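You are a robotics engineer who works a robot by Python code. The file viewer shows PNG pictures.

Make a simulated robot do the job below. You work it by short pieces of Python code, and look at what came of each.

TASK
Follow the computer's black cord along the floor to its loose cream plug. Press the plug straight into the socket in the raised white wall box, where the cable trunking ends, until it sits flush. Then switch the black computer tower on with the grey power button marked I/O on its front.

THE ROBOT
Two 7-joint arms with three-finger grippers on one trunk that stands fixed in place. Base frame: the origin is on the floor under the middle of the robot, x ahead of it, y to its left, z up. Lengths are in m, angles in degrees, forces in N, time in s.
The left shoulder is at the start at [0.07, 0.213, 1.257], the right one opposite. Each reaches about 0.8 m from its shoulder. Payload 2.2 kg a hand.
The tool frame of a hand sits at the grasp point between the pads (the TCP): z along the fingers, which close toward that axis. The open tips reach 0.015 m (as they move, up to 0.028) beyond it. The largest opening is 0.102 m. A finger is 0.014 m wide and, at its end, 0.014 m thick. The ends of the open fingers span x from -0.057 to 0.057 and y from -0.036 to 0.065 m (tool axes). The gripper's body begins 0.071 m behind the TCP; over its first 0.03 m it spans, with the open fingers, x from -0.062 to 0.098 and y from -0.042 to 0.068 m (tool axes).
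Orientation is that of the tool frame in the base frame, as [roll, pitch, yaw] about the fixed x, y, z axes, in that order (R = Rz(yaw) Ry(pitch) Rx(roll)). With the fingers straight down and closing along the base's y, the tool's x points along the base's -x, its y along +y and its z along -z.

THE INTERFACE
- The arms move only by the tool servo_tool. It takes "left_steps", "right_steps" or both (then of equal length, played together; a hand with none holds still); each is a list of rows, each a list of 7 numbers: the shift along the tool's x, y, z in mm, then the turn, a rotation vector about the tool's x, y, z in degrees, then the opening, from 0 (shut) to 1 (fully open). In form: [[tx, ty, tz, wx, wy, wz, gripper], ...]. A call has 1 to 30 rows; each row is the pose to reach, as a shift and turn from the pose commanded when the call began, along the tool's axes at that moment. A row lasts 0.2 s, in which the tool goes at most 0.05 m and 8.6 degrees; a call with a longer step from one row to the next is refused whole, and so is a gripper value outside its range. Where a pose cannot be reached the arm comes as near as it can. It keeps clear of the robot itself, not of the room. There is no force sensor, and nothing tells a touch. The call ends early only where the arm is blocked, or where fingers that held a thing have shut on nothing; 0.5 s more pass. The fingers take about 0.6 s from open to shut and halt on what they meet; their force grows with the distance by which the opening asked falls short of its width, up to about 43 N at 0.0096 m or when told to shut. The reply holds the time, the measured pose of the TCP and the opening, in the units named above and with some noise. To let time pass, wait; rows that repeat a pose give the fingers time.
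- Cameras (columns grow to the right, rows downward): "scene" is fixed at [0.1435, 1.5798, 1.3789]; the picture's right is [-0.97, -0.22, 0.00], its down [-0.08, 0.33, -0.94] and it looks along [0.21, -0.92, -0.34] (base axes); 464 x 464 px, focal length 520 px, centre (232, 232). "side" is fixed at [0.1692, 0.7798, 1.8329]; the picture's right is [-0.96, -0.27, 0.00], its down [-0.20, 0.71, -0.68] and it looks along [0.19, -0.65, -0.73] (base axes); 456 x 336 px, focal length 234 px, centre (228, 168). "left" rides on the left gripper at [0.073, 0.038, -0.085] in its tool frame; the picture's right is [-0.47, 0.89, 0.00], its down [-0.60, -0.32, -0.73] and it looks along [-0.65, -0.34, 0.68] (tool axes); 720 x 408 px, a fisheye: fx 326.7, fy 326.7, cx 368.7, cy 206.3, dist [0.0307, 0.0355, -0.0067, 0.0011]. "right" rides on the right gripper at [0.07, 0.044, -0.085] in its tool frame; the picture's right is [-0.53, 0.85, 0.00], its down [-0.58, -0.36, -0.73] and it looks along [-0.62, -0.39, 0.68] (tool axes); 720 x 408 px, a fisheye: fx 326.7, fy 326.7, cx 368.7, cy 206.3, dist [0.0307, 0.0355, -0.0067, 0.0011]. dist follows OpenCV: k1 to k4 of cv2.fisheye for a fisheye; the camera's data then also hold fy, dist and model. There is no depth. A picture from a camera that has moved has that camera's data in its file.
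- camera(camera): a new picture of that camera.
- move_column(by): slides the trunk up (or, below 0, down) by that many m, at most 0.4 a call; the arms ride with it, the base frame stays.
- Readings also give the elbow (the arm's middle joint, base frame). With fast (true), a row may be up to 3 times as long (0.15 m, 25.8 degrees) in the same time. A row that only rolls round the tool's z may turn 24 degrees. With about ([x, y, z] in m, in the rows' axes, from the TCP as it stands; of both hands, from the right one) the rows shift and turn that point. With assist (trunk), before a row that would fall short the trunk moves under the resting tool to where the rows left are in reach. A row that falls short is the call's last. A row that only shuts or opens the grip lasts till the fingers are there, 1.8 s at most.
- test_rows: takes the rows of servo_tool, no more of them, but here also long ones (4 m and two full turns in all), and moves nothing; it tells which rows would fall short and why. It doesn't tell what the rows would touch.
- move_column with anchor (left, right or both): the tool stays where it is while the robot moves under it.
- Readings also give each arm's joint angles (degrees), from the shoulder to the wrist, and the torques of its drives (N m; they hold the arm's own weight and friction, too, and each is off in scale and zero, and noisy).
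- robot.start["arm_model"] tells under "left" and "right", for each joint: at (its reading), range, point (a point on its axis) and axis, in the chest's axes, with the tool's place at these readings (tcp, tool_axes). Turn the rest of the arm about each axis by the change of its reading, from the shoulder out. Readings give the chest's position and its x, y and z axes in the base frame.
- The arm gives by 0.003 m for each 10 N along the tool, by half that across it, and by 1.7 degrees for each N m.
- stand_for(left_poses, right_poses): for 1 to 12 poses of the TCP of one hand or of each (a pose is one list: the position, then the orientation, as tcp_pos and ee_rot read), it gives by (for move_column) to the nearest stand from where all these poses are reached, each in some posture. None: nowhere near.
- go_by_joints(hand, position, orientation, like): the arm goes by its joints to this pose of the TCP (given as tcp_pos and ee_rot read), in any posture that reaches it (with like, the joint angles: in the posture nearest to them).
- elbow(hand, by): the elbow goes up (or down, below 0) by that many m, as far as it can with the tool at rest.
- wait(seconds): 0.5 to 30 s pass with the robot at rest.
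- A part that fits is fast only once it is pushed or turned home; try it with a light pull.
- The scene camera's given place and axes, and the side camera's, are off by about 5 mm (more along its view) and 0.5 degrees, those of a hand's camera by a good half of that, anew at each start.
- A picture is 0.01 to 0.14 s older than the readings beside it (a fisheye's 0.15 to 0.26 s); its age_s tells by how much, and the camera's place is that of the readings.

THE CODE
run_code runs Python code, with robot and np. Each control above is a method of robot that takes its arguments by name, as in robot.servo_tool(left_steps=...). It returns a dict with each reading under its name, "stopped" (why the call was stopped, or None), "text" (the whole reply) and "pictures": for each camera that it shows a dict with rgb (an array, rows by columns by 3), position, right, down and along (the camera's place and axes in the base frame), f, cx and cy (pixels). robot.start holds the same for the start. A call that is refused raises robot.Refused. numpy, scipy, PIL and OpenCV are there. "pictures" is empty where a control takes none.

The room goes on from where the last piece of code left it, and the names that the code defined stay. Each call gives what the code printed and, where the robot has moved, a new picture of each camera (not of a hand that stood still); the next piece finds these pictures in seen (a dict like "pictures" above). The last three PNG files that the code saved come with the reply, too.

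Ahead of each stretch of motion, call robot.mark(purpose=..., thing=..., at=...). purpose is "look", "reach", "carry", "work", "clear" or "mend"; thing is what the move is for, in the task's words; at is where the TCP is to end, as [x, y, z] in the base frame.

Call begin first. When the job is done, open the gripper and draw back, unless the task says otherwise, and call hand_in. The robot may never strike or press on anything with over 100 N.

Request:
begin()

```text
The code runs in /workdir/runs/start0.
t: 0.0
left_tcp_pos: [0.3916, 0.1337, 1.3691]
left_ee_rot: [-180.0, 0.0, -179.9]
left_width: 0.1002
left_joint angles: [134.3, 30.9, -88.3, 85.5, -51.1, 115.2, -115.7]
left_joint torques: [13.94, -1.81, 5.62, -2.65, 0.09, 0.07, 0.1]
left_elbow: [0.2633, 0.3475, 1.4499]
right_tcp_pos: [0.4512, -0.1779, 1.3127]
right_ee_rot: [-180.0, 0.0, 180.0]
right_width: 0.0996
right_joint angles: [121.6, 36.0, -84.5, 84.8, -64.7, 115.2, -124.2]
right_joint torques: [9.79, -1.4, 8.0, -1.44, 0.04, 0.04, 0.05]
right_elbow: [0.2931, -0.3683, 1.3971]
trunk travel left (down, up): [-0.794, 0.146]
chest position: [0.0005, -0.0, 1.256]
chest axes: [[1.0, 0.0, 0.0], [0.0, 1.0, 0.0], [0.0, 0.0, 1.0]]
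at 0 s; pictures: scene, right, left, side
```

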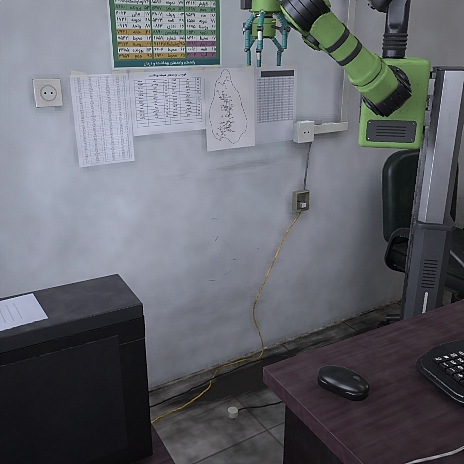

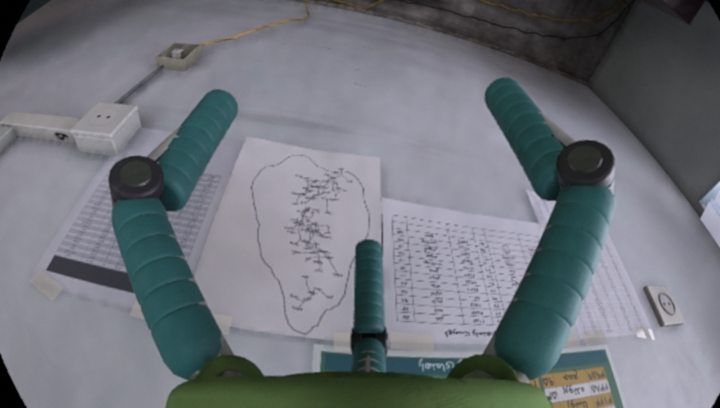

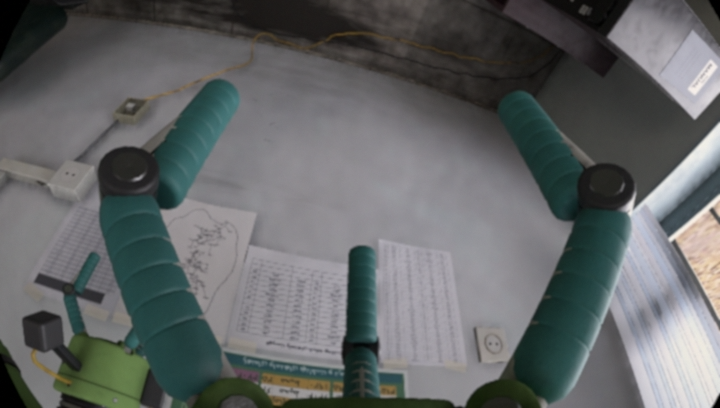

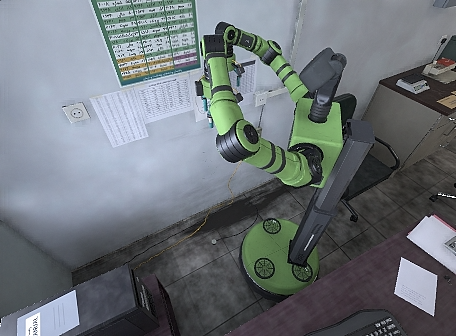

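```python
from PIL import Image
import cv2, json
S=robot.start
print(S.keys())
for k,p in S['pictures'].items():
    print(k,{a:(b if a!='rgb' else b.shape) for a,b in p.items()})
print(S['arm_model'])
def save(p,name,box=None,s=3):
    im=Image.fromarray(np.asarray(p['rgb']).astype(np.uint8))
    if box: im=im.crop(box)
    im=im.resize((int(im.width*s),int(im.height*s)),Image.LANCZOS); im.save(name)
save(S['pictures']['scene'],'a.png',s=2.5)
save(S['pictures']['side'],'b.png',s=3)
save(S['pictures']['left'],'c.png',s=2)
```

```text
dict_keys(['stopped', 'text', 't', 'left_tcp_pos', 'left_ee_rot', 'left_width', 'left_joint angles', 'left_joint torques', 'left_elbow', 'right_tcp_pos', 'right_ee_rot', 'right_width', 'right_joint angles', 'right_joint torques', 'right_elbow', 'trunk travel left (down, up)', 'chest position', 'chest axes', 'pictures', 'arm_model'])
scene {'position': array([0.1435, 1.5798, 1.3789]), 'right': array([-0.9745, -0.2245,  0.    ]), 'down': array([-0.077 ,  0.3341, -0.9394]), 'along': array([ 0.2109, -0.9154, -0.3428]), 'f': 519.5, 'cx': 232.0, 'cy': 232.0, 'age_s': 0.014, 'rgb': (464, 464, 3)}
right {'position': array([ 0.3814, -0.1336,  1.3968]), 'right': array([0.5361, 0.8442, 0.    ]), 'down': array([ 0.5755, -0.3655,  0.7316]), 'along': array([ 0.6175, -0.3922, -0.6817]), 'f': 326.7, 'cx': 368.7, 'cy': 206.3, 'fy': 326.7, 'dist': array([ 0.0307,  0.0355, -0.0067,  0.0011]), 'model': 'fisheye', 'age_s': 0.201, 'rgb': (408, 720, 3)}
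left {'position': array([0.3183, 0.1712, 1.4542]), 'right': array([ 4.645e-01,  8.857e-01, -1.000e-04]), 'down': array([ 0.6041, -0.3167,  0.7313]), 'along': array([ 0.6475, -0.3397, -0.6821]), 'f': 326.7, 'cx': 368.7, 'cy': 206.3, 'fy': 326.7, 'dist': array([ 0.0307,  0.0355, -0.0067,  0.0011]), 'model': 'fisheye', 'age_s': 0.184, 'rgb': (408, 720, 3)}
side {'position': array([0.1692, 0.7798, 1.8329]), 'right': array([-0.9616, -0.2745,  0.    ]), 'down': array([-0.2015,  0.7058, -0.6792]), 'along': array([ 0.1865, -0.6531, -0.734 ]), 'f': 233.7, 'cx': 228.0, 'cy': 168.0, 'age_s': 0.034, 'rgb': (336, 456, 3)}
{'left': {'at': [134.3, 30.94, -88.28, 85.5, -51.13, 115.16, -115.72], 'range': [[-66.0, 170.0], [-23.0, 147.0], [-147.0, 147.0], [2.0, 144.0], [-164.0, 164.0], [-115.0, 115.0], [-172.0, 172.0]], 'point': [[0.07, 0.1462, 0.0], [0.07, 0.2133, 0.0], [0.1255, 0.2598, 0.0542], [0.2651, 0.3437, 0.1916], [0.317, 0.2878, 0.2459], [0.3915, 0.1336, 0.3266], [0.3915, 0.1335, 0.2716]], 'axis': [[0.0, -1.0, 0.0], [-0.6985, 0.0, 0.7156], [-0.6138, -0.5141, -0.5991], [0.7092, -0.0258, -0.7045], [-0.3938, 0.8144, -0.4263], [0.9004, 0.4352, -0.0003], [-0.0002, 0.0012, 1.0]], 'slides': [False, False, False, False, False, False, False], 'tcp': [0.3916, 0.1334, 0.1131], 'tool_axes': [[-1.0, -0.0013, -0.0002], [-0.0013, 1.0, -0.0012], [0.0002, -0.0012, -1.0]]}, 'right': {'at': [121.6, 36.03, -84.49, 84.76, -64.71, 115.16, -124.24], 'range': [[-66.0, 170.0], [-23.0, 147.0], [-147.0, 147.0], [2.0, 144.0], [-164.0, 164.0], [-115.0, 115.0], [-172.0, 172.0]], 'point': [[0.07, -0.1462, 0.0], [0.07, -0.2133, 0.0], [0.1323, -0.2665, 0.0383], [0.2906, -0.3676, 0.139], [0.3545, -0.3199, 0.188], [0.451, -0.1783, 0.2686], [0.451, -0.1783, 0.2136]], 'axis': [[0.0, -1.0, 0.0], [0.524, 0.0, -0.8517],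 [0.6888, -0.5882, 0.4238], [-0.5697, -0.0777, 0.8182], [0.5094, 0.7479, 0.4257], [-0.8265, 0.5629, 0.0001], [0.0002, 0.0005, -1.0]], 'slides': [False, False, False, False, False, False, False], 'tcp': [0.451, -0.1782, 0.0551], 'tool_axes': [[-1.0, 0.0002, -0.0002], [0.0002, 1.0, 0.0005], [0.0002, 0.0005, -1.0]]}}
at 0 s; pictures: a.png, b.png, c.png
```

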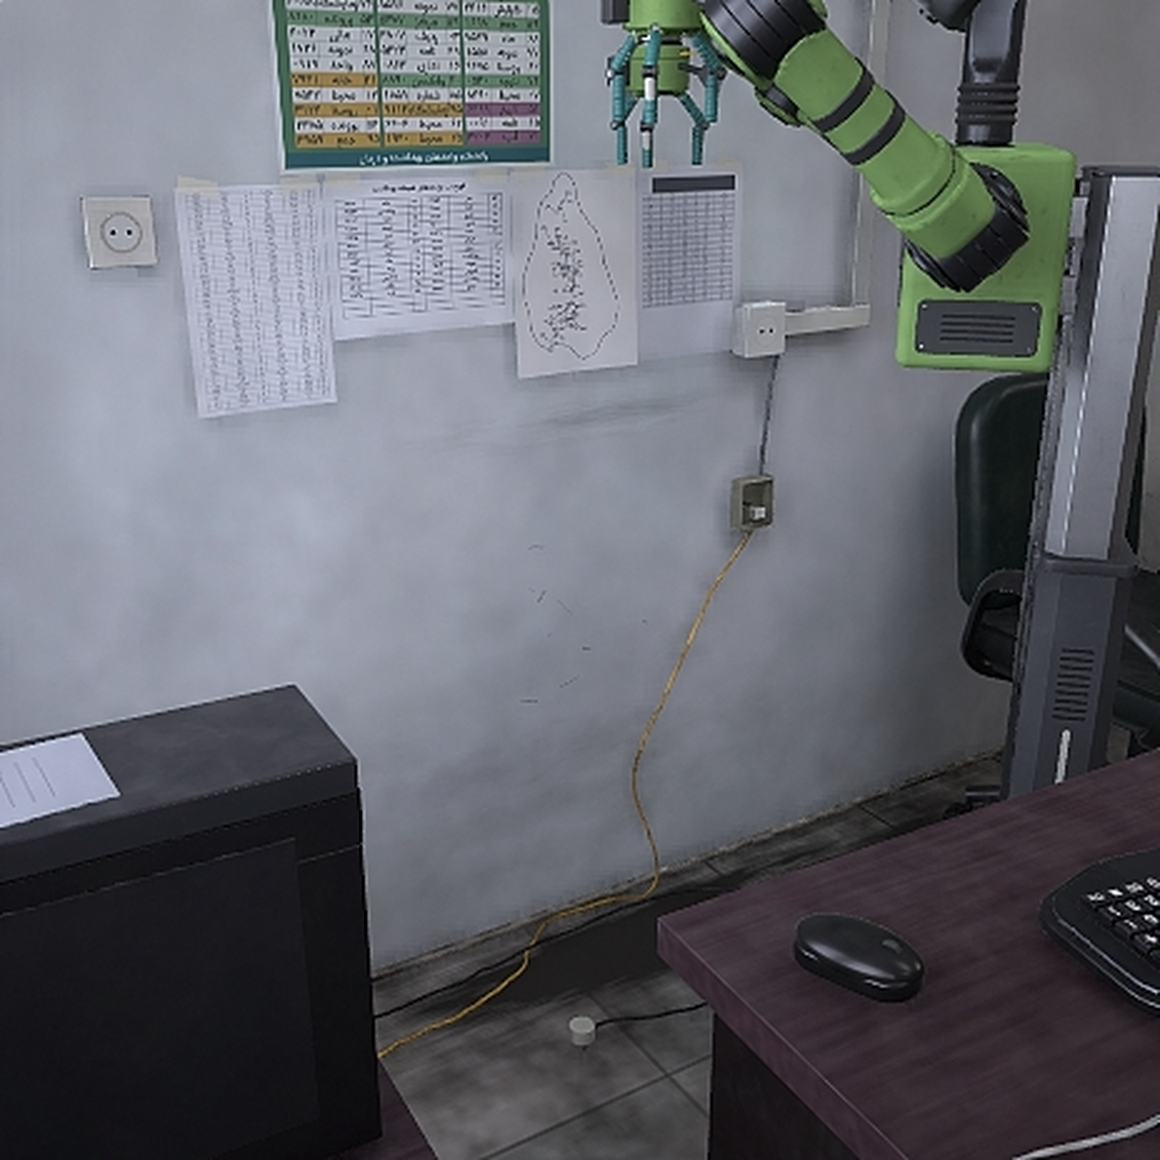

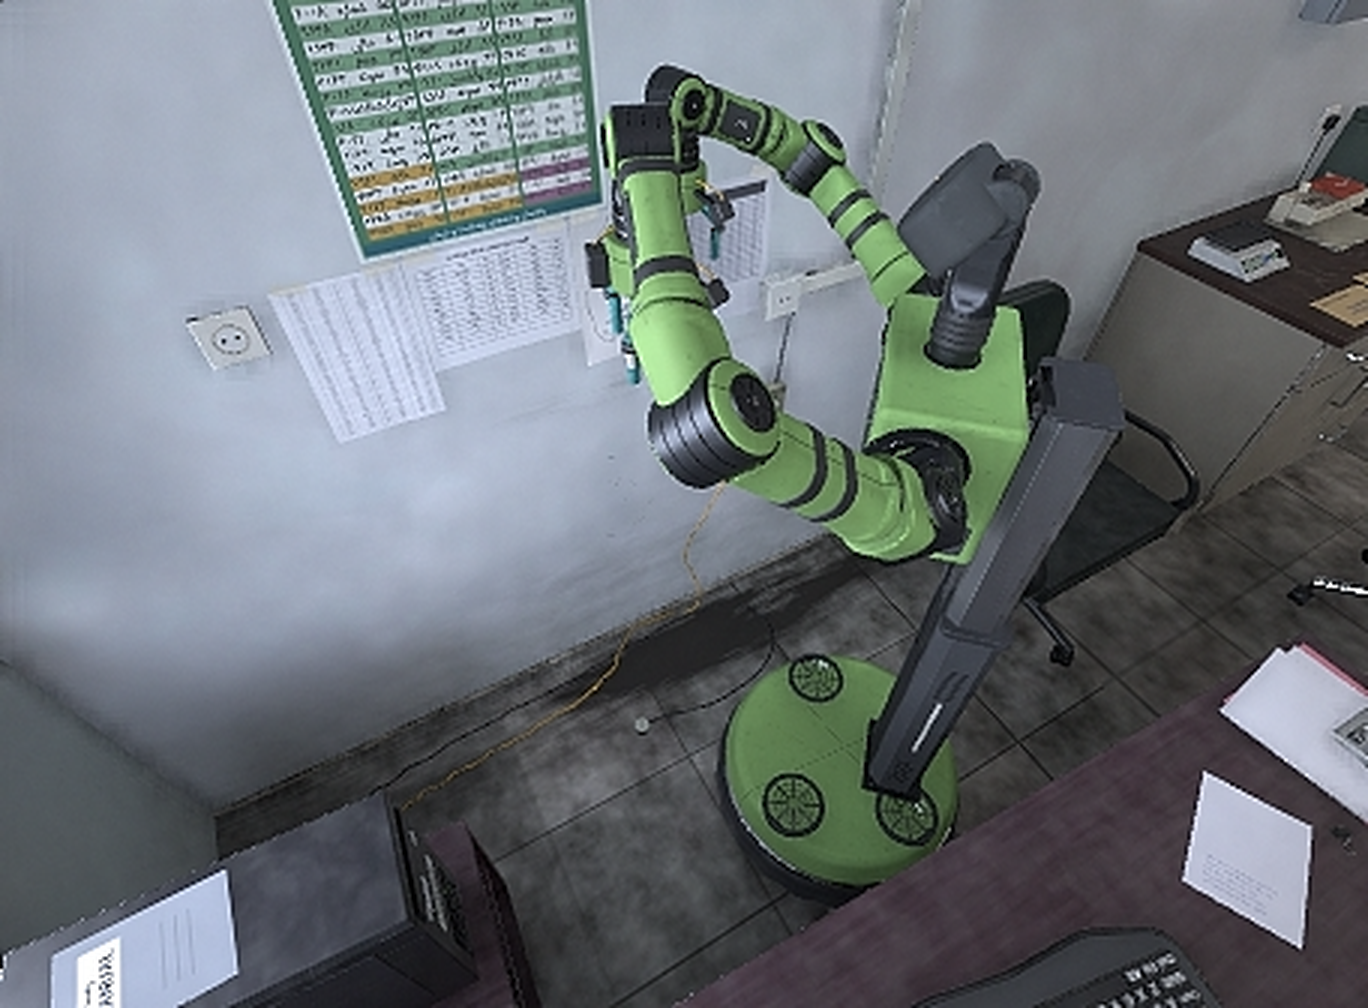

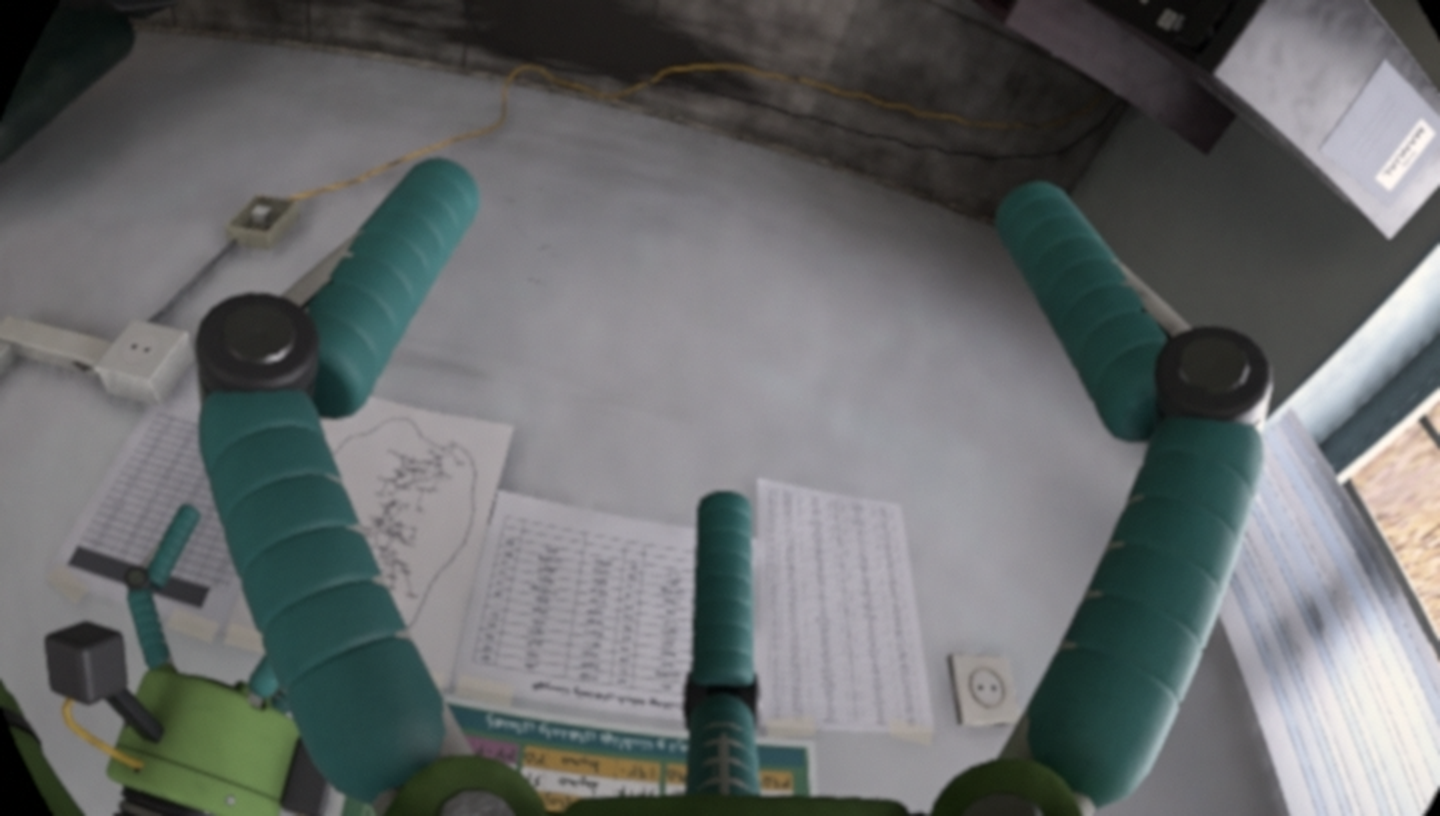

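```python
from scipy.spatial.transform import Rotation as Rot
def ray(p,u,v):
    x=(u-p['cx'])/p['f']; y=(v-p['cy'])/p.get('fy',p['f'])
    if p.get('model')=='fisheye':
        td=np.hypot(x,y); k=p['dist']; t=td
        for _ in range(30):
            f=t*(1+k[0]*t**2+k[1]*t**4+k[2]*t**6+k[3]*t**8)-td
            df=1+3*k[0]*t**2+5*k[1]*t**4+7*k[2]*t**6+9*k[3]*t**8
            t-=f/df
        s=np.sin(t)/max(td,1e-12); c=np.array([x*s,y*s,np.cos(t)])
    else:
        c=np.array([x,y,1.]); c/=np.linalg.norm(c)
    d=c[0]*np.array(p['right'])+c[1]*np.array(p['down'])+c[2]*np.array(p['along'])
    return np.array(p['position']),d/np.linalg.norm(d)
def proj(p,X):
    X=np.atleast_2d(X)-np.array(p['position'])
    x=X@np.array(p['right']);y=X@np.array(p['down']);z=X@np.array(p['along'])
    if p.get('model')=='fisheye':
        r=np.hypot(x,y); t=np.arctan2(r,z); k=p['dist']
        td=t*(1+k[0]*t**2+k[1]*t**4+k[2]*t**6+k[3]*t**8)
        a=td/np.maximum(r,1e-12); 
        return np.c_[p['cx']+p['f']*x*a,p['cy']+p['fy']*y*a]
    return np.c_[p['cx']+p['f']*x/z,p['cy']+p['f']*y/z]
def tri(rs):
    A=np.zeros((3,3));b=np.zeros(3)
    for o,d in rs:
        M=np.eye(3)-np.outer(d,d);A+=M;b+=M@o
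    X=np.linalg.solve(A,b)
    return X,[round(float(np.linalg.norm(np.cross(X-o,d))),4) for o,d in rs]
def onplane(r,n,c):
    o,d=r;n=np.array(n,float);return o+d*(c-o@n)/(d@n)
def avg(cam,n=6):
    ps=[robot.camera(camera=cam)['pictures'][cam] for _ in range(n)]
    p=dict(ps[-1]);p['rgb']=np.mean([q['rgb'].astype(float) for q in ps],0)
    for k in ['position','right','down','along']: p[k]=np.mean([q[k] for q in ps],0)
    return p
from PIL import ImageDraw
def zoom(p,box,s=8,gamma=1.0,grid=10,pts=None):
    a=np.clip(np.asarray(p['rgb'],float)/255,0,1)**gamma*255
    im=Image.fromarray(a.astype(np.uint8)).crop(box)
    im=im.resize((int(im.width*s),int(im.height*s)),Image.BICUBIC)
    d=ImageDraw.Draw(im)
    if grid:
        for u in range(-(-box[0]//grid)*grid,box[2],grid):
            x=(u-box[0]+.5)*s; d.line([(x,0),(x,6)],fill='yellow'); d.text((x+2,6),str(u),fill='yellow')
        for v in range(-(-box[1]//grid)*grid,box[3],grid):
            y=(v-box[1]+.5)*s; d.line([(0,y),(6,y)],fill='yellow'); d.text((8,y-5),str(v),fill='yellow')
    if pts is not None:
        for u,v in pts:
            x=(u-box[0]+.5)*s;y=(v-box[1]+.5)*s; d.ellipse([x-1.5,y-1.5,x+1.5,y+1.5],fill='red')
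    return im
def mont(ims,name):
    W=sum(i.width for i in ims);H=max(i.height for i in ims)
    m=Image.new('RGB',(W,H));x=0
    for i in ims: m.paste(i,(x,0));x+=i.width
    m.save(name)
P0={c:avg(c) for c in ['scene','side','left','right']}
mont([zoom(P0['scene'],(208,390,268,440),12,.7),zoom(P0['side'],(195,222,245,262),15,.7)],'a.png')
mont([zoom(P0['scene'],(285,110,325,150),12),zoom(P0['side'],(245,80,285,120),12),zoom(P0['right'],(65,90,150,165),6)],'b.png')
mont([zoom(P0['side'],(110,255,200,336),8,.6),zoom(P0['left'],(490,0,650,80),5,.6)],'c.png')
print(robot.camera(camera='side')['text'])
```

```text
taken
at 0 s; pictures: a.png, b.png, c.png
```

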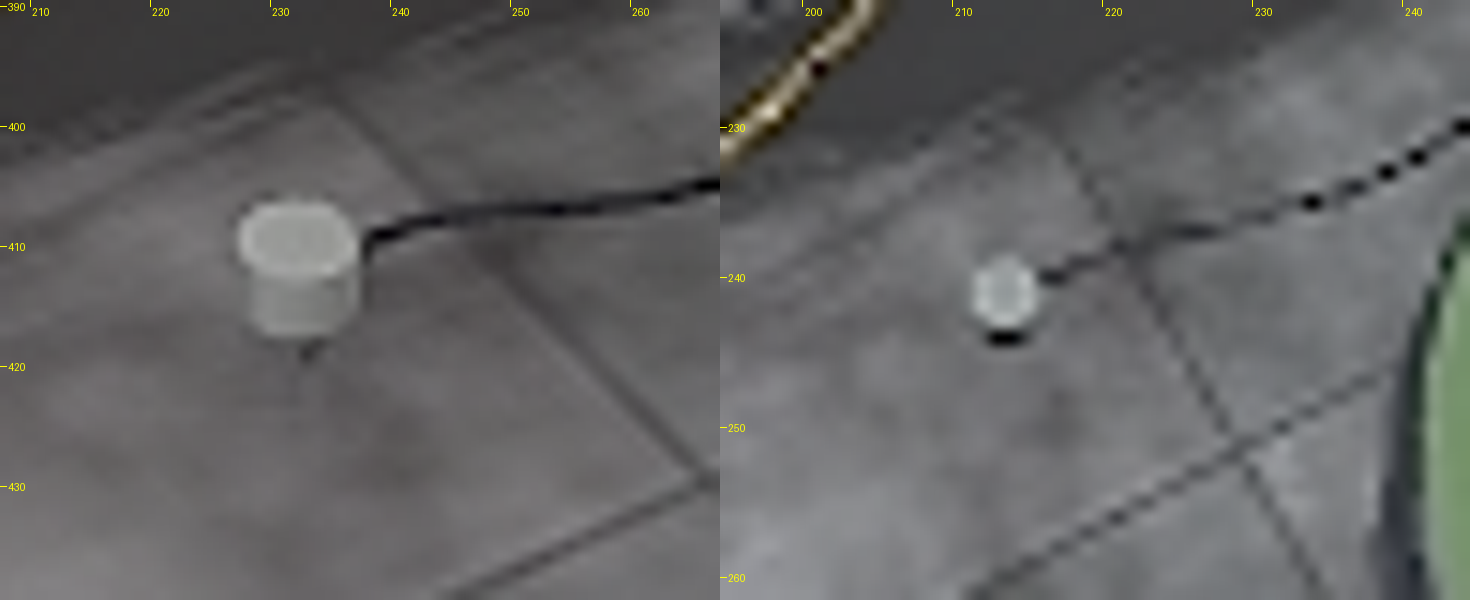

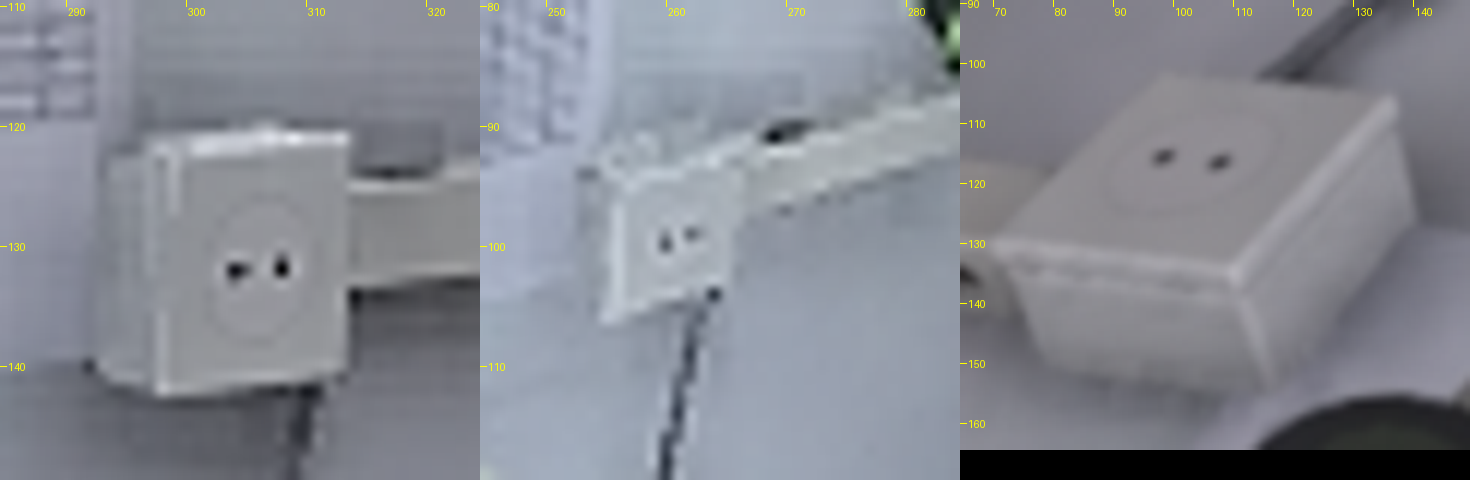

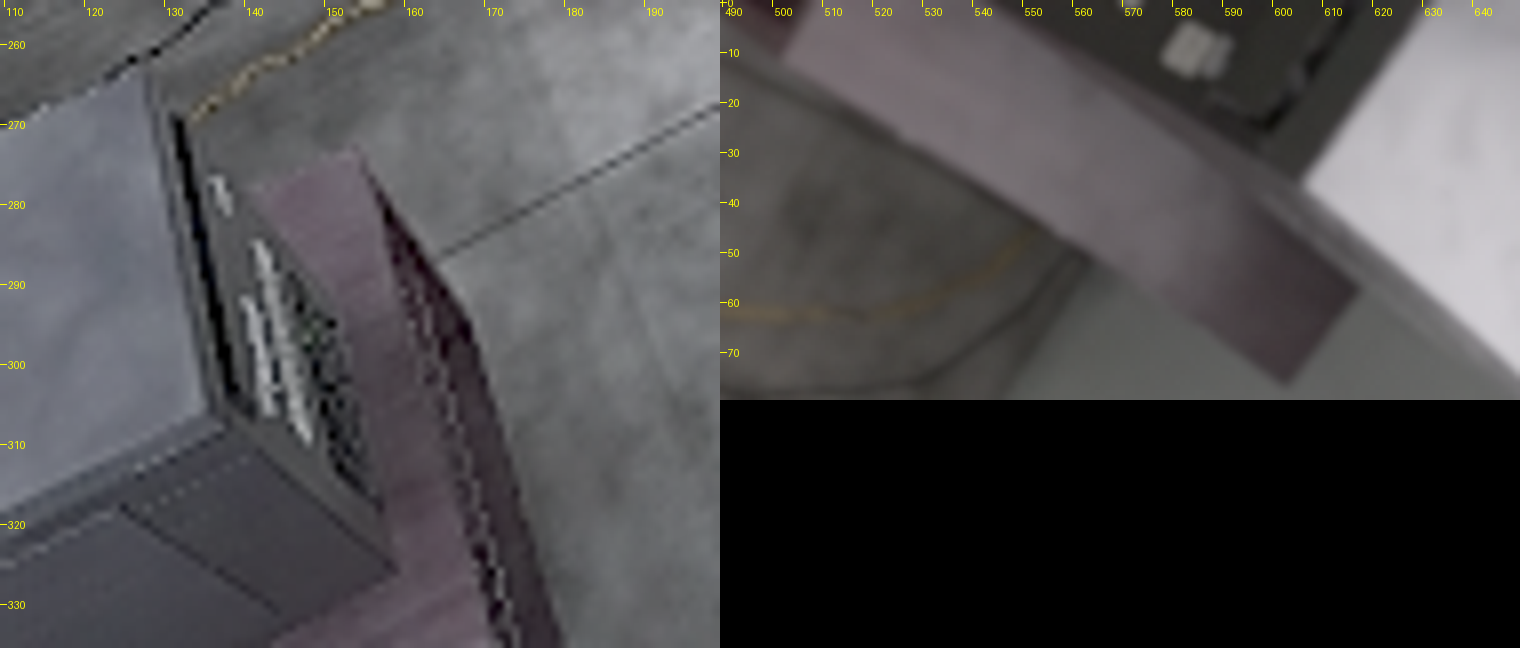

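```python
np.set_printoptions(precision=4,suppress=True,linewidth=150)
sc,si,L0,R0=P0['scene'],P0['side'],P0['left'],P0['right']
print('plug top',tri([ray(sc,232.3,409.4),ray(si,213.5,240.6)]))
print('pin on floor',onplane(ray(sc,233.2,419.5),[0,0,1],0))
print('sock',tri([ray(sc,306,131.9),ray(si,261.1,99.3),ray(R0,103,116)]))
print('hole1',tri([ray(sc,304.2,132),ray(si,260,99.7),ray(R0,107.6,116.4)]))
print('hole2',tri([ray(sc,307.9,131.7),ray(si,262.2,99),ray(R0,98.3,115.5)]))
# wall base
for u,v in [(150,390),(260,351),(345,321),(398,301)]: print('wall sc',onplane(ray(sc,u,v),[0,0,1],0))
for u,v in [(73,272),(150,235),(275,180)]: print('wall si',onplane(ray(si,u,v),[0,0,1],0))
print('other socket',tri([ray(sc,48,93),ray(si,77,113),ray(R0,667,305),ray(L0,493,344)]))
print('tower top corners',tri([ray(sc,117.5,274),ray(si,127.5,264),ray(L0,606,37)]),tri([ray(sc,142,303.5),ray(si,137,308)]))
for u,v in [(222,238),(240,232),(253,223),(258,213),(255,205)]: print('cord',onplane(ray(si,u,v),[0,0,1],0))
mont([zoom(P0['side'],(60,150,330,310),5,.6,20)],'a.png')
mont([zoom(P0['scene'],(130,290,420,464),5,.6,20)],'b.png')
mont([zoom(P0['right'],(280,0,720,110),3.3,.6,20)],'c.png')
```

```text
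plug top (array([0.5081, 0.004 , 0.0743]), [0.0027, 0.0027])
pin on floor [ 0.5092 -0.0286  0.    ]
sock (array([ 0.3298, -0.5673,  1.0355]), [0.0018, 0.0041, 0.0028])
hole1 (array([ 0.336 , -0.5604,  1.0358]), [0.0014, 0.0039, 0.0029])
hole2 (array([ 0.3232, -0.5733,  1.0356]), [0.0024, 0.0047, 0.0029])
wall sc [ 0.8923 -0.1278  0.    ]
wall sc [ 0.4913 -0.5231  0.    ]
wall sc [ 0.1045 -0.903   0.    ]
wall sc [-0.183  -1.2005  0.    ]
wall si [1.4685 0.5022 0.    ]
wall si [1.0567 0.071  0.    ]
wall si [ 0.1281 -0.8223 -0.    ]
other socket (array([1.0706, 0.0966, 1.227 ]), [0.0057, 0.0055, 0.0031, 0.0024])
tower top corners (array([0.667 , 0.5375, 0.8548]), [0.0037, 0.0058, 0.0042]) (array([0.5442, 0.6753, 0.8645]), [0.0013, 0.0013])
cord [ 0.4641 -0.07    0.    ]
cord [ 0.3325 -0.1644  0.    ]
cord [ 0.2435 -0.279   0.    ]
cord [ 0.2206 -0.3911  0.    ]
cord [ 0.2639 -0.4684  0.    ]
at 0 s; pictures: a.png, b.png, c.png
```

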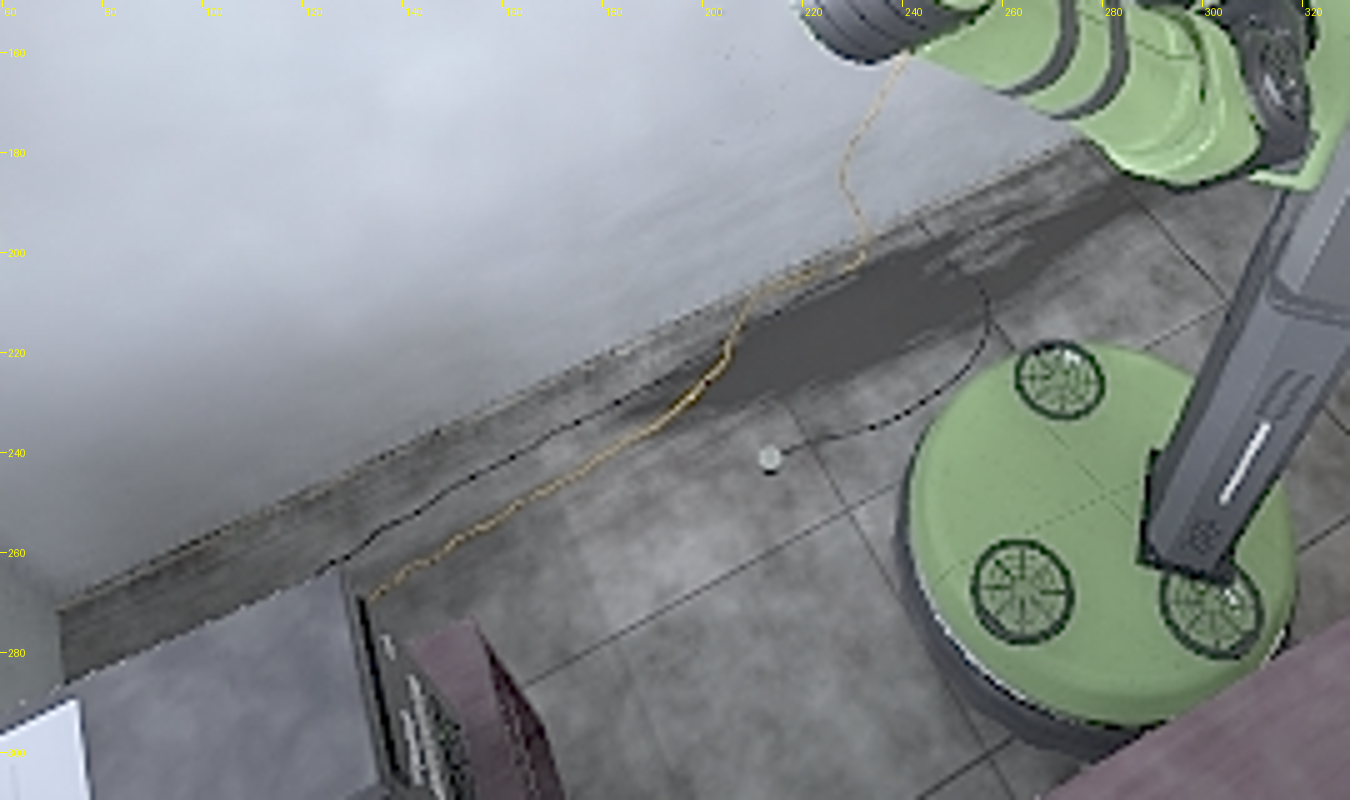

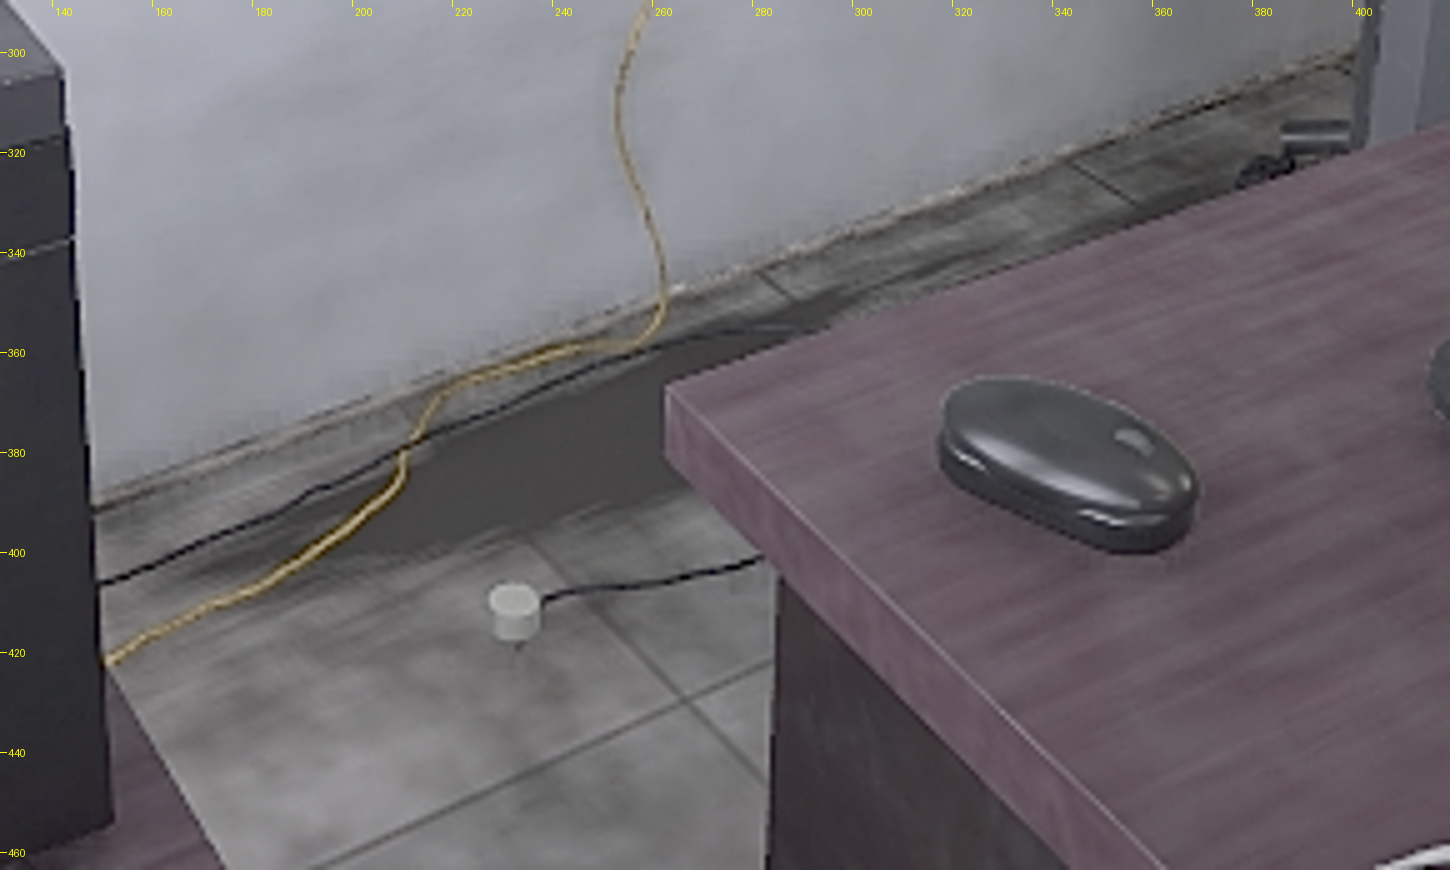

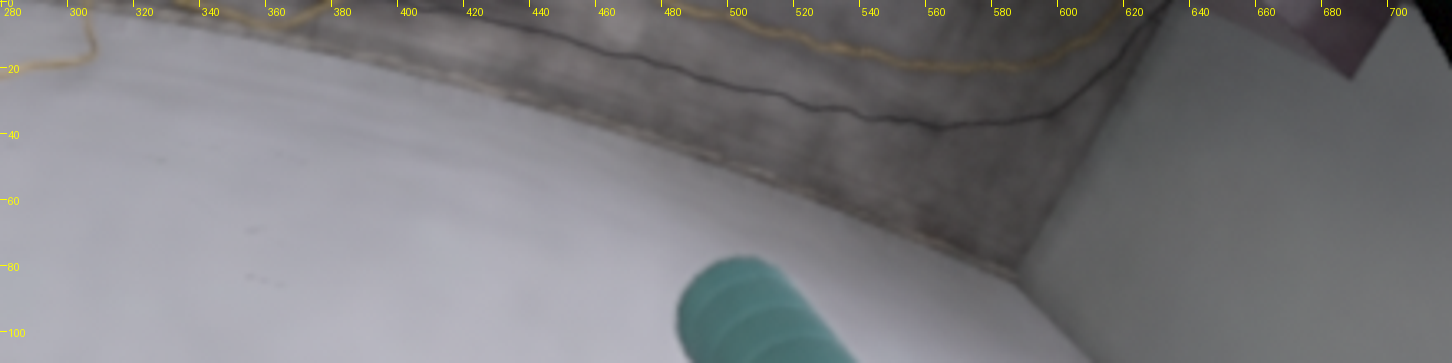

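```python
# desks
print('keyboard corner?')
for z in [0.72,0.76]:
    print(z,'desk sc',onplane(ray(sc,263,366.5),[0,0,1],z),onplane(ray(sc,463,300),[0,0,1],z),'si',onplane(ray(si,226,335),[0,0,1],z),onplane(ray(si,405,236),[0,0,1],z))
print('low desk corner',tri([ray(si,154,273),ray(L0,502,11)]))
print('button?',tri([ray(si,137,278.5),ray(L0,584,10)]))
print('tower bottom corner',tri([ray(si,159.5,326),ray(sc,152,454)]))
AM=S['arm_model']
def fk(h,q):
    m=AM[h];R=np.eye(3);t=np.zeros(3);pts=[];ax=[]
    for i in range(7):
        a=np.array(m['axis'][i]);a=a/np.linalg.norm(a);p=np.array(m['point'][i])
        pts.append(R@p+t);ax.append(R@a)
        Ri=Rot.from_rotvec(a*np.radians(q[i]-m['at'][i])).as_matrix()
        t=t+R@(p-Ri@p);R=R@Ri
    T=Rot.from_matrix(np.array(m['tool_axes']).T).as_matrix()
    return R@np.array(m['tcp'])+t,R@T,np.array(pts),np.array(ax)
def ik(h,q,p,Rt,it=60):
    q=np.array(q,float);rg=np.array(AM[h]['range'])
    for _ in range(it):
        x,R,pts,ax=fk(h,q)
        e=np.r_[p-x,0.3*Rot.from_matrix(Rt@R.T).as_rotvec()]
        if np.linalg.norm(e)<1e-5:break
        J=np.vstack([np.cross(ax,x-pts).T,0.3*ax.T])
        free=np.ones(7,bool)
        for _ in range(3):
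            Jf=J*free
            dq=np.degrees(Jf.T@np.linalg.solve(Jf@Jf.T+1e-5*np.eye(6),e))
            dq*=min(1,10/max(abs(dq).max(),1e-9))
            bad=((q>=rg[:,1])&(dq>0))|((q<=rg[:,0])&(dq<0))
            if not bad.any():break
            free&=~bad
        q=np.clip(q+dq,rg[:,0],rg[:,1])
    return q,np.linalg.norm(e)
n=np.array([1,-1,0])/2**.5; w=np.array([1,1,0])/2**.5; up=np.array([0,0,1.])
Rg=np.c_[-n,w,-up]; Ri=np.c_[w,up,n]
eul=lambda R:Rot.from_matrix(R).as_euler('xyz',degrees=True)
mat=lambda e:Rot.from_euler('xyz',e,degrees=True).as_matrix()
print(np.linalg.det(Rg),np.linalg.det(Ri),eul(Rg),eul(Ri))
print(robot.stand_for(right_poses=[[0.51,-0.02,0.035,*eul(Rg)]])['text'])
print(robot.stand_for(right_poses=[[0.318,-0.555,1.035,*eul(Ri)],[0.27,-0.507,1.035,*eul(Ri)]])['text'])
def sim(h,q,zc,p1,R1,N=10,pr=True):
    p0,R0_,_,_=fk(h,q);p1=np.array(p1)-[0,0,zc];rv=Rot.from_matrix(R1@R0_.T).as_rotvec()
    for s in np.linspace(0,1,N*3+1)[1:]:
        q,e=ik(h,q,p0+s*(p1-p0),Rot.from_rotvec(rv*s).as_matrix()@R0_)
        if pr and round(s*N*3)%3==0:
            x,_,pts,_=fk(h,q);print(round(s,2),q.round(0),round(e,4),'tcp',(x+[0,0,zc]).round(2),'elb',(pts[3]+[0,0,zc]).round(2),'n',round(pts[3]@n,2),'wr',(pts[5]+[0,0,zc]).round(2))
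    return q
q=sim('right',S['right_joint angles'],0.49,[0.51,-0.02,0.035],Rg)
```

```text
keyboard corner?
0.72 desk sc [0.2928 0.6327 0.72  ] [-0.1854  0.2055  0.72  ] si [0.2155 0.6462 0.72  ] [-0.5481 -0.0034  0.72  ]
0.76 desk sc [0.2838 0.6902 0.76  ] [-0.1654  0.2889  0.76  ] si [0.2138 0.651  0.76  ] [-0.5223  0.0247  0.76  ]
low desk corner (array([0.7092, 0.4407, 0.4168]), [0.0054, 0.0054])
button? (array([0.6543, 0.5574, 0.7271]), [0.0026, 0.0026])
tower bottom corner (array([0.5495, 0.6699, 0.4615]), [0.0015, 0.0015])
0.9999999999999999 0.9999999999999999 [180.   0. 135.] [90.  0. 45.]
by: None
by: 0.0
0.1 [ 117.   37.  -87.   91.  -67.  108. -117.] 0.0 tcp [ 0.46 -0.16  0.49] elb [ 0.3  -0.37  0.61] n 0.47 wr [ 0.46 -0.16  0.71]
0.2 [ 113.   37.  -90.   96.  -70.  102. -110.] 0.0 tcp [ 0.46 -0.15  0.44] elb [ 0.31 -0.37  0.59] n 0.48 wr [ 0.46 -0.15  0.66]
0.3 [ 108.   35.  -93.   98.  -74.   96. -103.] 0.0 tcp [ 0.47 -0.13  0.39] elb [ 0.32 -0.36  0.57] n 0.48 wr [ 0.47 -0.13  0.61]
0.4 [103.  33. -96.  99. -79.  90. -97.] 0.0 tcp [ 0.47 -0.11  0.34] elb [ 0.33 -0.36  0.55] n 0.49 wr [ 0.47 -0.11  0.55]
0.5 [ 98.  30. -99.  97. -83.  85. -91.] 0.0 tcp [ 0.48 -0.1   0.29] elb [ 0.34 -0.34  0.53] n 0.48 wr [ 0.48 -0.1   0.5 ]
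0.6 [  93.   27. -101.   94.  -88.   80.  -86.] 0.0 tcp [ 0.49 -0.08  0.24] elb [ 0.35 -0.32  0.5 ] n 0.48 wr [ 0.49 -0.08  0.45]
0.7 [  88.   22. -104.   89.  -92.   75.  -82.] 0.0 tcp [ 0.49 -0.07  0.19] elb [ 0.36 -0.3   0.47] n 0.47 wr [ 0.49 -0.07  0.4 ]
0.8 [  82.   18. -106.   81.  -95.   71.  -79.] 0.0 tcp [ 0.5  -0.05  0.14] elb [ 0.36 -0.28  0.44] n 0.45 wr [ 0.5  -0.05  0.35]
0.9 [  77.   12. -107.   71.  -97.   67.  -77.] 0.0 tcp [ 0.5  -0.04  0.09] elb [ 0.36 -0.25  0.41] n 0.43 wr [ 0.5  -0.04  0.3 ]
1.0 [  70.    5. -108.   57.  -97.   63.  -78.] 0.0 tcp [ 0.51 -0.02  0.04] elb [ 0.35 -0.21  0.38] n 0.4 wr [ 0.51 -0.02  0.25]
at 0 s; pictures: scene, side
```

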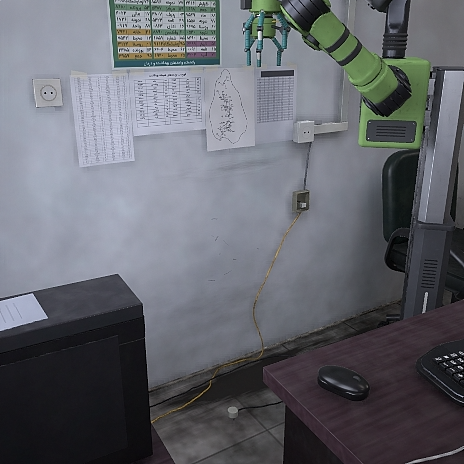

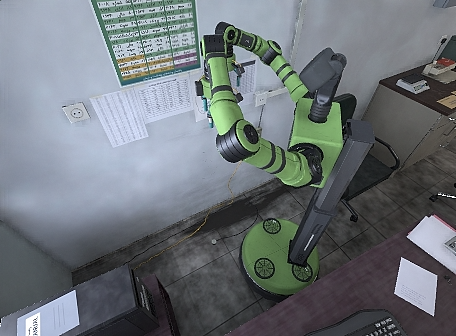

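```python
for z in [0.035,0.045,0.06,0.1,0.15,0.2]:
    print(z,[robot.stand_for(right_poses=[[0.51,-0.02,z,180,0,yaw]])['by'] for yaw in [90,135,180,-105]],[robot.stand_for(left_poses=[[0.51,-0.02,z,180,0,yaw]])['by'] for yaw in [135,180]])
```

```text
0.035 [None, None, None, None] [None, None]
0.045 [None, None, None, None] [None, None]
0.06 [None, None, None, None] [None, None]
0.1 [-0.7, -0.7, -0.7, -0.7] [None, None]
0.15 [-0.7, -0.7, -0.7, -0.7] [-0.7, -0.7]
0.2 [-0.7, -0.7, -0.7, -0.7] [-0.7, -0.7]
at 0 s; pictures: scene, side
```

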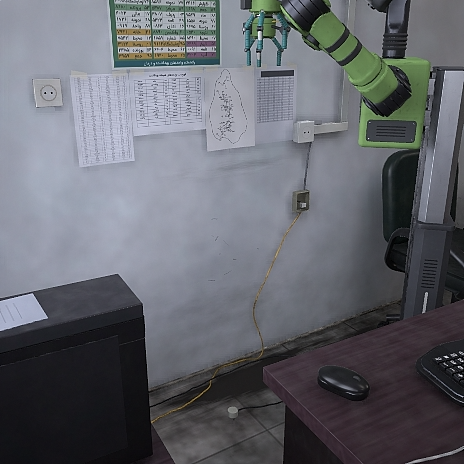

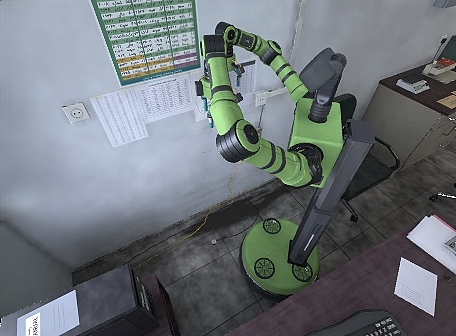

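```python
def mkrows(p0,R0_,poses,g):
    rows=[]
    gs=g if hasattr(g,'__len__') else [g]*len(poses)
    for (p,R),gg in zip(poses,gs):
        rows.append([*map(float,R0_.T@(p-p0)*1000),*map(float,Rot.from_matrix(R0_.T@R).as_rotvec(degrees=True)),float(gg)])
    return rows
def line(p0,R0_,p1,R1,vmax=0.04,wmax=7,N=None):
    p0=np.array(p0,float);p1=np.array(p1,float)
    rv=Rot.from_matrix(R1@R0_.T).as_rotvec()
    if N is None: N=int(max(2,np.ceil(1.5*max(np.linalg.norm(p1-p0)/vmax,np.degrees(np.linalg.norm(rv))/wmax))))
    t=np.linspace(0,1,N+1)[1:];s=3*t**2-2*t**3
    return [(p0+a*(p1-p0),Rot.from_rotvec(rv*a).as_matrix()@R0_) for a in s]
p0=np.array(S['right_tcp_pos']);Rr0=mat(S['right_ee_rot'])
for dz in [0.75,0.78]:
    ps=line(p0,Rr0,[0.51,-0.02,0.03+dz],Rg)
    r=robot.test_rows(right_steps=mkrows(p0,Rr0,ps,1));print(dz,len(ps),r['text'])
for zc in [0.8,1.0,1.26]:
    print('zc',zc)
    sim('right',q,zc,np.array([0.33,-0.567,1.035])-0.09*n,Ri,N=6)
```

```text
0.75 21 every row is in reach
0.78 20 every row is in reach
zc 0.8
0.17 [  87.   31. -112.  109. -119.   68.  -36.] 0.0 tcp [ 0.47 -0.1   0.46] elb [ 0.34 -0.34  0.77] n 0.48 wr [ 0.41 -0.09  0.66]
0.33 [ 100.   50. -112.  139. -129.   84.  -17.] 0.0 tcp [ 0.43 -0.18  0.58] elb [ 0.28 -0.43  0.83] n 0.5 wr [ 0.32 -0.16  0.76]
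0.5 [  69.   59.  -51.  144. -126.  115.  -33.] 0.055 tcp [ 0.43 -0.26  0.7 ] elb [ 0.24 -0.46  0.75] n 0.49 wr [ 0.3  -0.21  0.86]
0.67 [  83.   78.  -34.  144. -110.  115.  -37.] 0.0675 tcp [ 0.38 -0.36  0.84] elb [ 0.15 -0.51  0.81] n 0.46 wr [ 0.23 -0.28  0.96]
0.83 [  93.   98.  -27.  144. -111.  107.  -41.] 0.0282 tcp [ 0.31 -0.43  0.94] elb [ 0.04 -0.51  0.82] n 0.39 wr [ 0.14 -0.32  1.  ]
1.0 [  99.   98.  -24.  135. -127.  105.  -47.] 0.0 tcp [ 0.27 -0.5   1.03] elb [ 0.03 -0.51  0.82] n 0.39 wr [ 0.12 -0.35  1.03]
zc 1.0
0.17 [  83.   29. -114.  105. -122.   65.  -35.] 0.0 tcp [ 0.47 -0.1   0.63] elb [ 0.34 -0.34  0.95] n 0.48 wr [ 0.41 -0.09  0.83]
0.33 [  90.   48. -117.  135. -142.   81.  -13.] 0.0 tcp [ 0.43 -0.18  0.71] elb [ 0.29 -0.42  0.99] n 0.5 wr [ 0.32 -0.16  0.89]
0.5 [  28.   54.  -43.  144. -164.  106.  -42.] 0.0516 tcp [ 0.43 -0.26  0.77] elb [ 0.18 -0.45  0.84] n 0.44 wr [ 0.29 -0.2   0.92]
0.67 [   8.   46.    7.  144. -164.  103.  -64.] 0.1121 tcp [ 0.45 -0.38  0.86] elb [ 0.13 -0.43  0.8 ] n 0.39 wr [ 0.29 -0.3   0.98]
0.83 [  43.    9.   64.  144. -164.  115. -135.] 0.1144 tcp [ 0.36 -0.51  0.96] elb [ 0.28 -0.29  0.8 ] n 0.4 wr [ 0.18 -0.42  1.02]
1.0 [  55.   24.   68.  144. -164.  115. -128.] 0.078 tcp [ 0.28 -0.57  1.05] elb [ 0.29 -0.36  0.86] n 0.46 wr [ 0.12 -0.43  1.06]
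zc 1.26
0.17 [  78.   27. -116.  100. -127.   62.  -34.] 0.0 tcp [ 0.47 -0.1   0.84] elb [ 0.34 -0.33  1.19] n 0.47 wr [ 0.41 -0.09  1.05]
0.33 [  78.   43. -121.  125. -155.   75.   -8.] 0.0 tcp [ 0.43 -0.18  0.88] elb [ 0.3 -0.4  1.2] n 0.5 wr [ 0.32 -0.16  1.06]
0.5 [  95.   40. -147.  138. -164.   90.   25.] 0.0294 tcp [ 0.4  -0.25  0.93] elb [ 0.31 -0.39  1.26] n 0.5 wr [ 0.26 -0.19  1.08]
0.67 [  91.   41. -147.  144. -164.  115.   41.] 0.077 tcp [ 0.37 -0.3   0.97] elb [ 0.31 -0.4   1.24] n 0.5 wr [ 0.22 -0.19  1.08]
0.83 [  99.   57. -147.  144. -164.  115.   43.] 0.1309 tcp [ 0.37 -0.37  1.01] elb [ 0.25 -0.46  1.26] n 0.5 wr [ 0.25 -0.23  1.11]
1.0 [ 112.   75. -147.  144. -164.  115.   41.] 0.1838 tcp [ 0.36 -0.45  1.06] elb [ 0.17 -0.5   1.27] n 0.47 wr [ 0.26 -0.27  1.14]
at 0 s; pictures: scene, side
```

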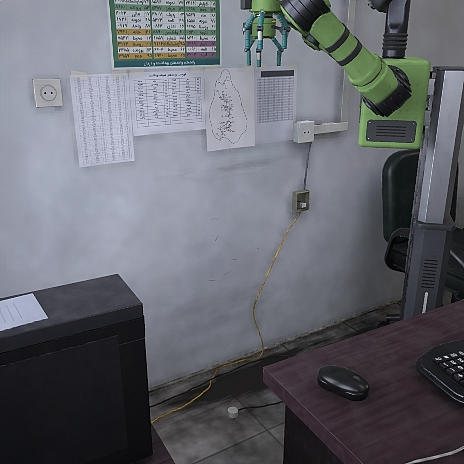

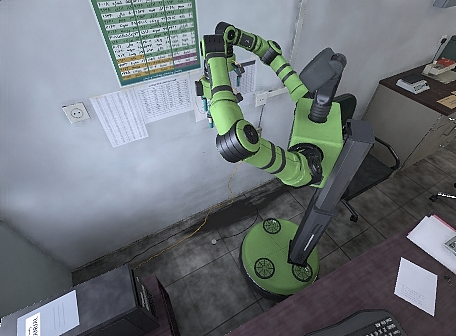

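```python
from scipy.optimize import minimize, least_squares
rg=np.array(AM['right']['range']);rng=np.random.default_rng(0)
def best(h,p,R,tries=14):
    out=[]
    for _ in range(tries):
        q0=rng.uniform(rg[:,0],rg[:,1])
        q1,e=ik(h,q0,p,R,80)
        if e>1e-4: continue
        for _ in range(25):
            x,_,pts,ax=fk(h,q1);J=np.vstack([np.cross(ax,x-pts).T,ax.T]);nv=np.linalg.svd(J)[2][-1]
            g=np.exp(-(q1-rg[:,0])/10)-np.exp(-(rg[:,1]-q1)/10)
            q2,e=ik(h,q1+nv*np.sign(nv@g)*4,p,R,10)
            if e<1e-4:q1=q2
        mg=np.minimum(q1-rg[:,0],rg[:,1]-q1).min()
        if not any(abs(q1-o[1]).max()<25 for o in out): out.append((mg,q1))
    return sorted(out,key=lambda a:-a[0])
SK=np.array([0.33,-0.567,1.035])
for zc in [0.6,0.7,0.8,1.26,1.38]:
    for mg,q1 in best('right',SK-0.07*n-[0,0,zc],Ri)[:3]:
        print(zc,round(mg),q1.round(0),(fk('right',q1)[2][3]+[0,0,zc]).round(2))
```

```text
0.6 23 [ 136.   -0.   31.   86.  119.   92. -139.] [ 0.26 -0.23  0.83]
0.6 22 [  18.  125.   51.   86. -117.   90.  -57.] [ 0.03 -0.45  0.79]
0.6 20 [ 10. 122.  64.  86.  57. -95. 120.] [ 0.05 -0.46  0.78]
0.7 26 [  47.  121.   15.  112. -114.   84.  -43.] [-0.03 -0.47  0.83]
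0.7 19 [124.  -4.  35. 112. -58. -96.  27.] [ 0.31 -0.21  0.89]
0.7 15 [ 122.   -1.   31.  112.  126.  100. -151.] [ 0.31 -0.23  0.88]
0.8 11 [ 81. 111. -18. 133.  56. -90. 141.] [-0.03 -0.5   0.84]
0.8 11 [  78.  115.  -17.  133. -122.   86.  -36.] [-0.04 -0.49  0.85]
0.8 10 [ 110.   -1.   38.  133.  132.  105. -161.] [ 0.35 -0.23  0.92]
1.26 10 [  44.   97. -117.  134.  132.  105.   50.] [ 0.05 -0.52  1.26]
1.26 10 [-46.   6.  35. 134. 128.  26. -12.] [-0.13 -0.26  1.04]
1.26 10 [  40.   97. -114.  134.  -47. -105. -130.] [ 0.06 -0.52  1.26]
1.38 25 [-40.  64. -27. 109. 118.  90.  47.] [-0.   -0.48  1.25]
1.38 24 [-42.   8.  24. 109.  80.  29.  36.] [-0.11 -0.26  1.14]
1.38 14 [156. 108. 131. 109. 125.  99.  52.] [ 0.04 -0.49  1.27]
at 0 s; pictures: none, as the robot has not moved
```

```python
def show(r):
    print('stopped',r['stopped'],'t',r['t'],'chest',r['chest position'])
    for h in ['left','right']:
        print(h,r[h+'_tcp_pos'],r[h+'_ee_rot'],r[h+'_width'],'q',r[h+'_joint angles'],'tq',r[h+'_joint torques'],'elb',r[h+'_elbow'])
robot.mark(purpose='reach',thing='cream plug',at=[0.51,-0.02,0.035])
r=robot.move_column(by=-0.4);show(r)
if not r['stopped']:
    P1={c:avg(c,3) for c in ['left','right']}
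    r=robot.move_column(by=-0.37);show(r)
    P2={c:avg(c,4) for c in ['left','right','scene','side']}
```

```text
stopped None t 5.5 chest [-0.0005, 0.0006, 0.8541]
left [0.3928, 0.1334, 0.9708] [-180.0, 0.0, -179.9] 0.1002 q [134.4, 30.8, -88.2, 85.0, -51.1, 115.4, -115.9] tq [14.11, -2.07, 5.65, -2.51, 0.06, 0.07, 0.11] elb [0.2633, 0.3433, 1.0482]
right [0.4502, -0.1789, 0.9132] [-180.0, 0.0, 180.0] 0.0996 q [121.8, 35.9, -84.5, 84.4, -64.6, 115.4, -124.4] tq [9.57, -1.3, 8.02, -1.23, -0.03, 0.04, 0.02] elb [0.2907, -0.367, 0.9939]
stopped None t 10.6 chest [0.0005, 0.0003, 0.4878]
left [0.3917, 0.132, 0.6011] [-180.0, 0.0, -180.0] 0.1002 q [134.4, 30.9, -88.3, 85.4, -51.0, 115.2, -115.8] tq [13.24, -1.16, 5.5, -2.37, -0.03, -0.04, 0.16] elb [0.2677, 0.3428, 0.6794]
right [0.4513, -0.1776, 0.5421] [-180.0, 0.0, 180.0] 0.0996 q [121.6, 36.0, -84.5, 84.7, -64.7, 115.2, -124.2] tq [9.13, -1.27, 7.68, -1.02, -0.04, -0.08, 0.07] elb [0.2917, -0.3689, 0.6235]
at 11 s; pictures: scene, right, left, side
```

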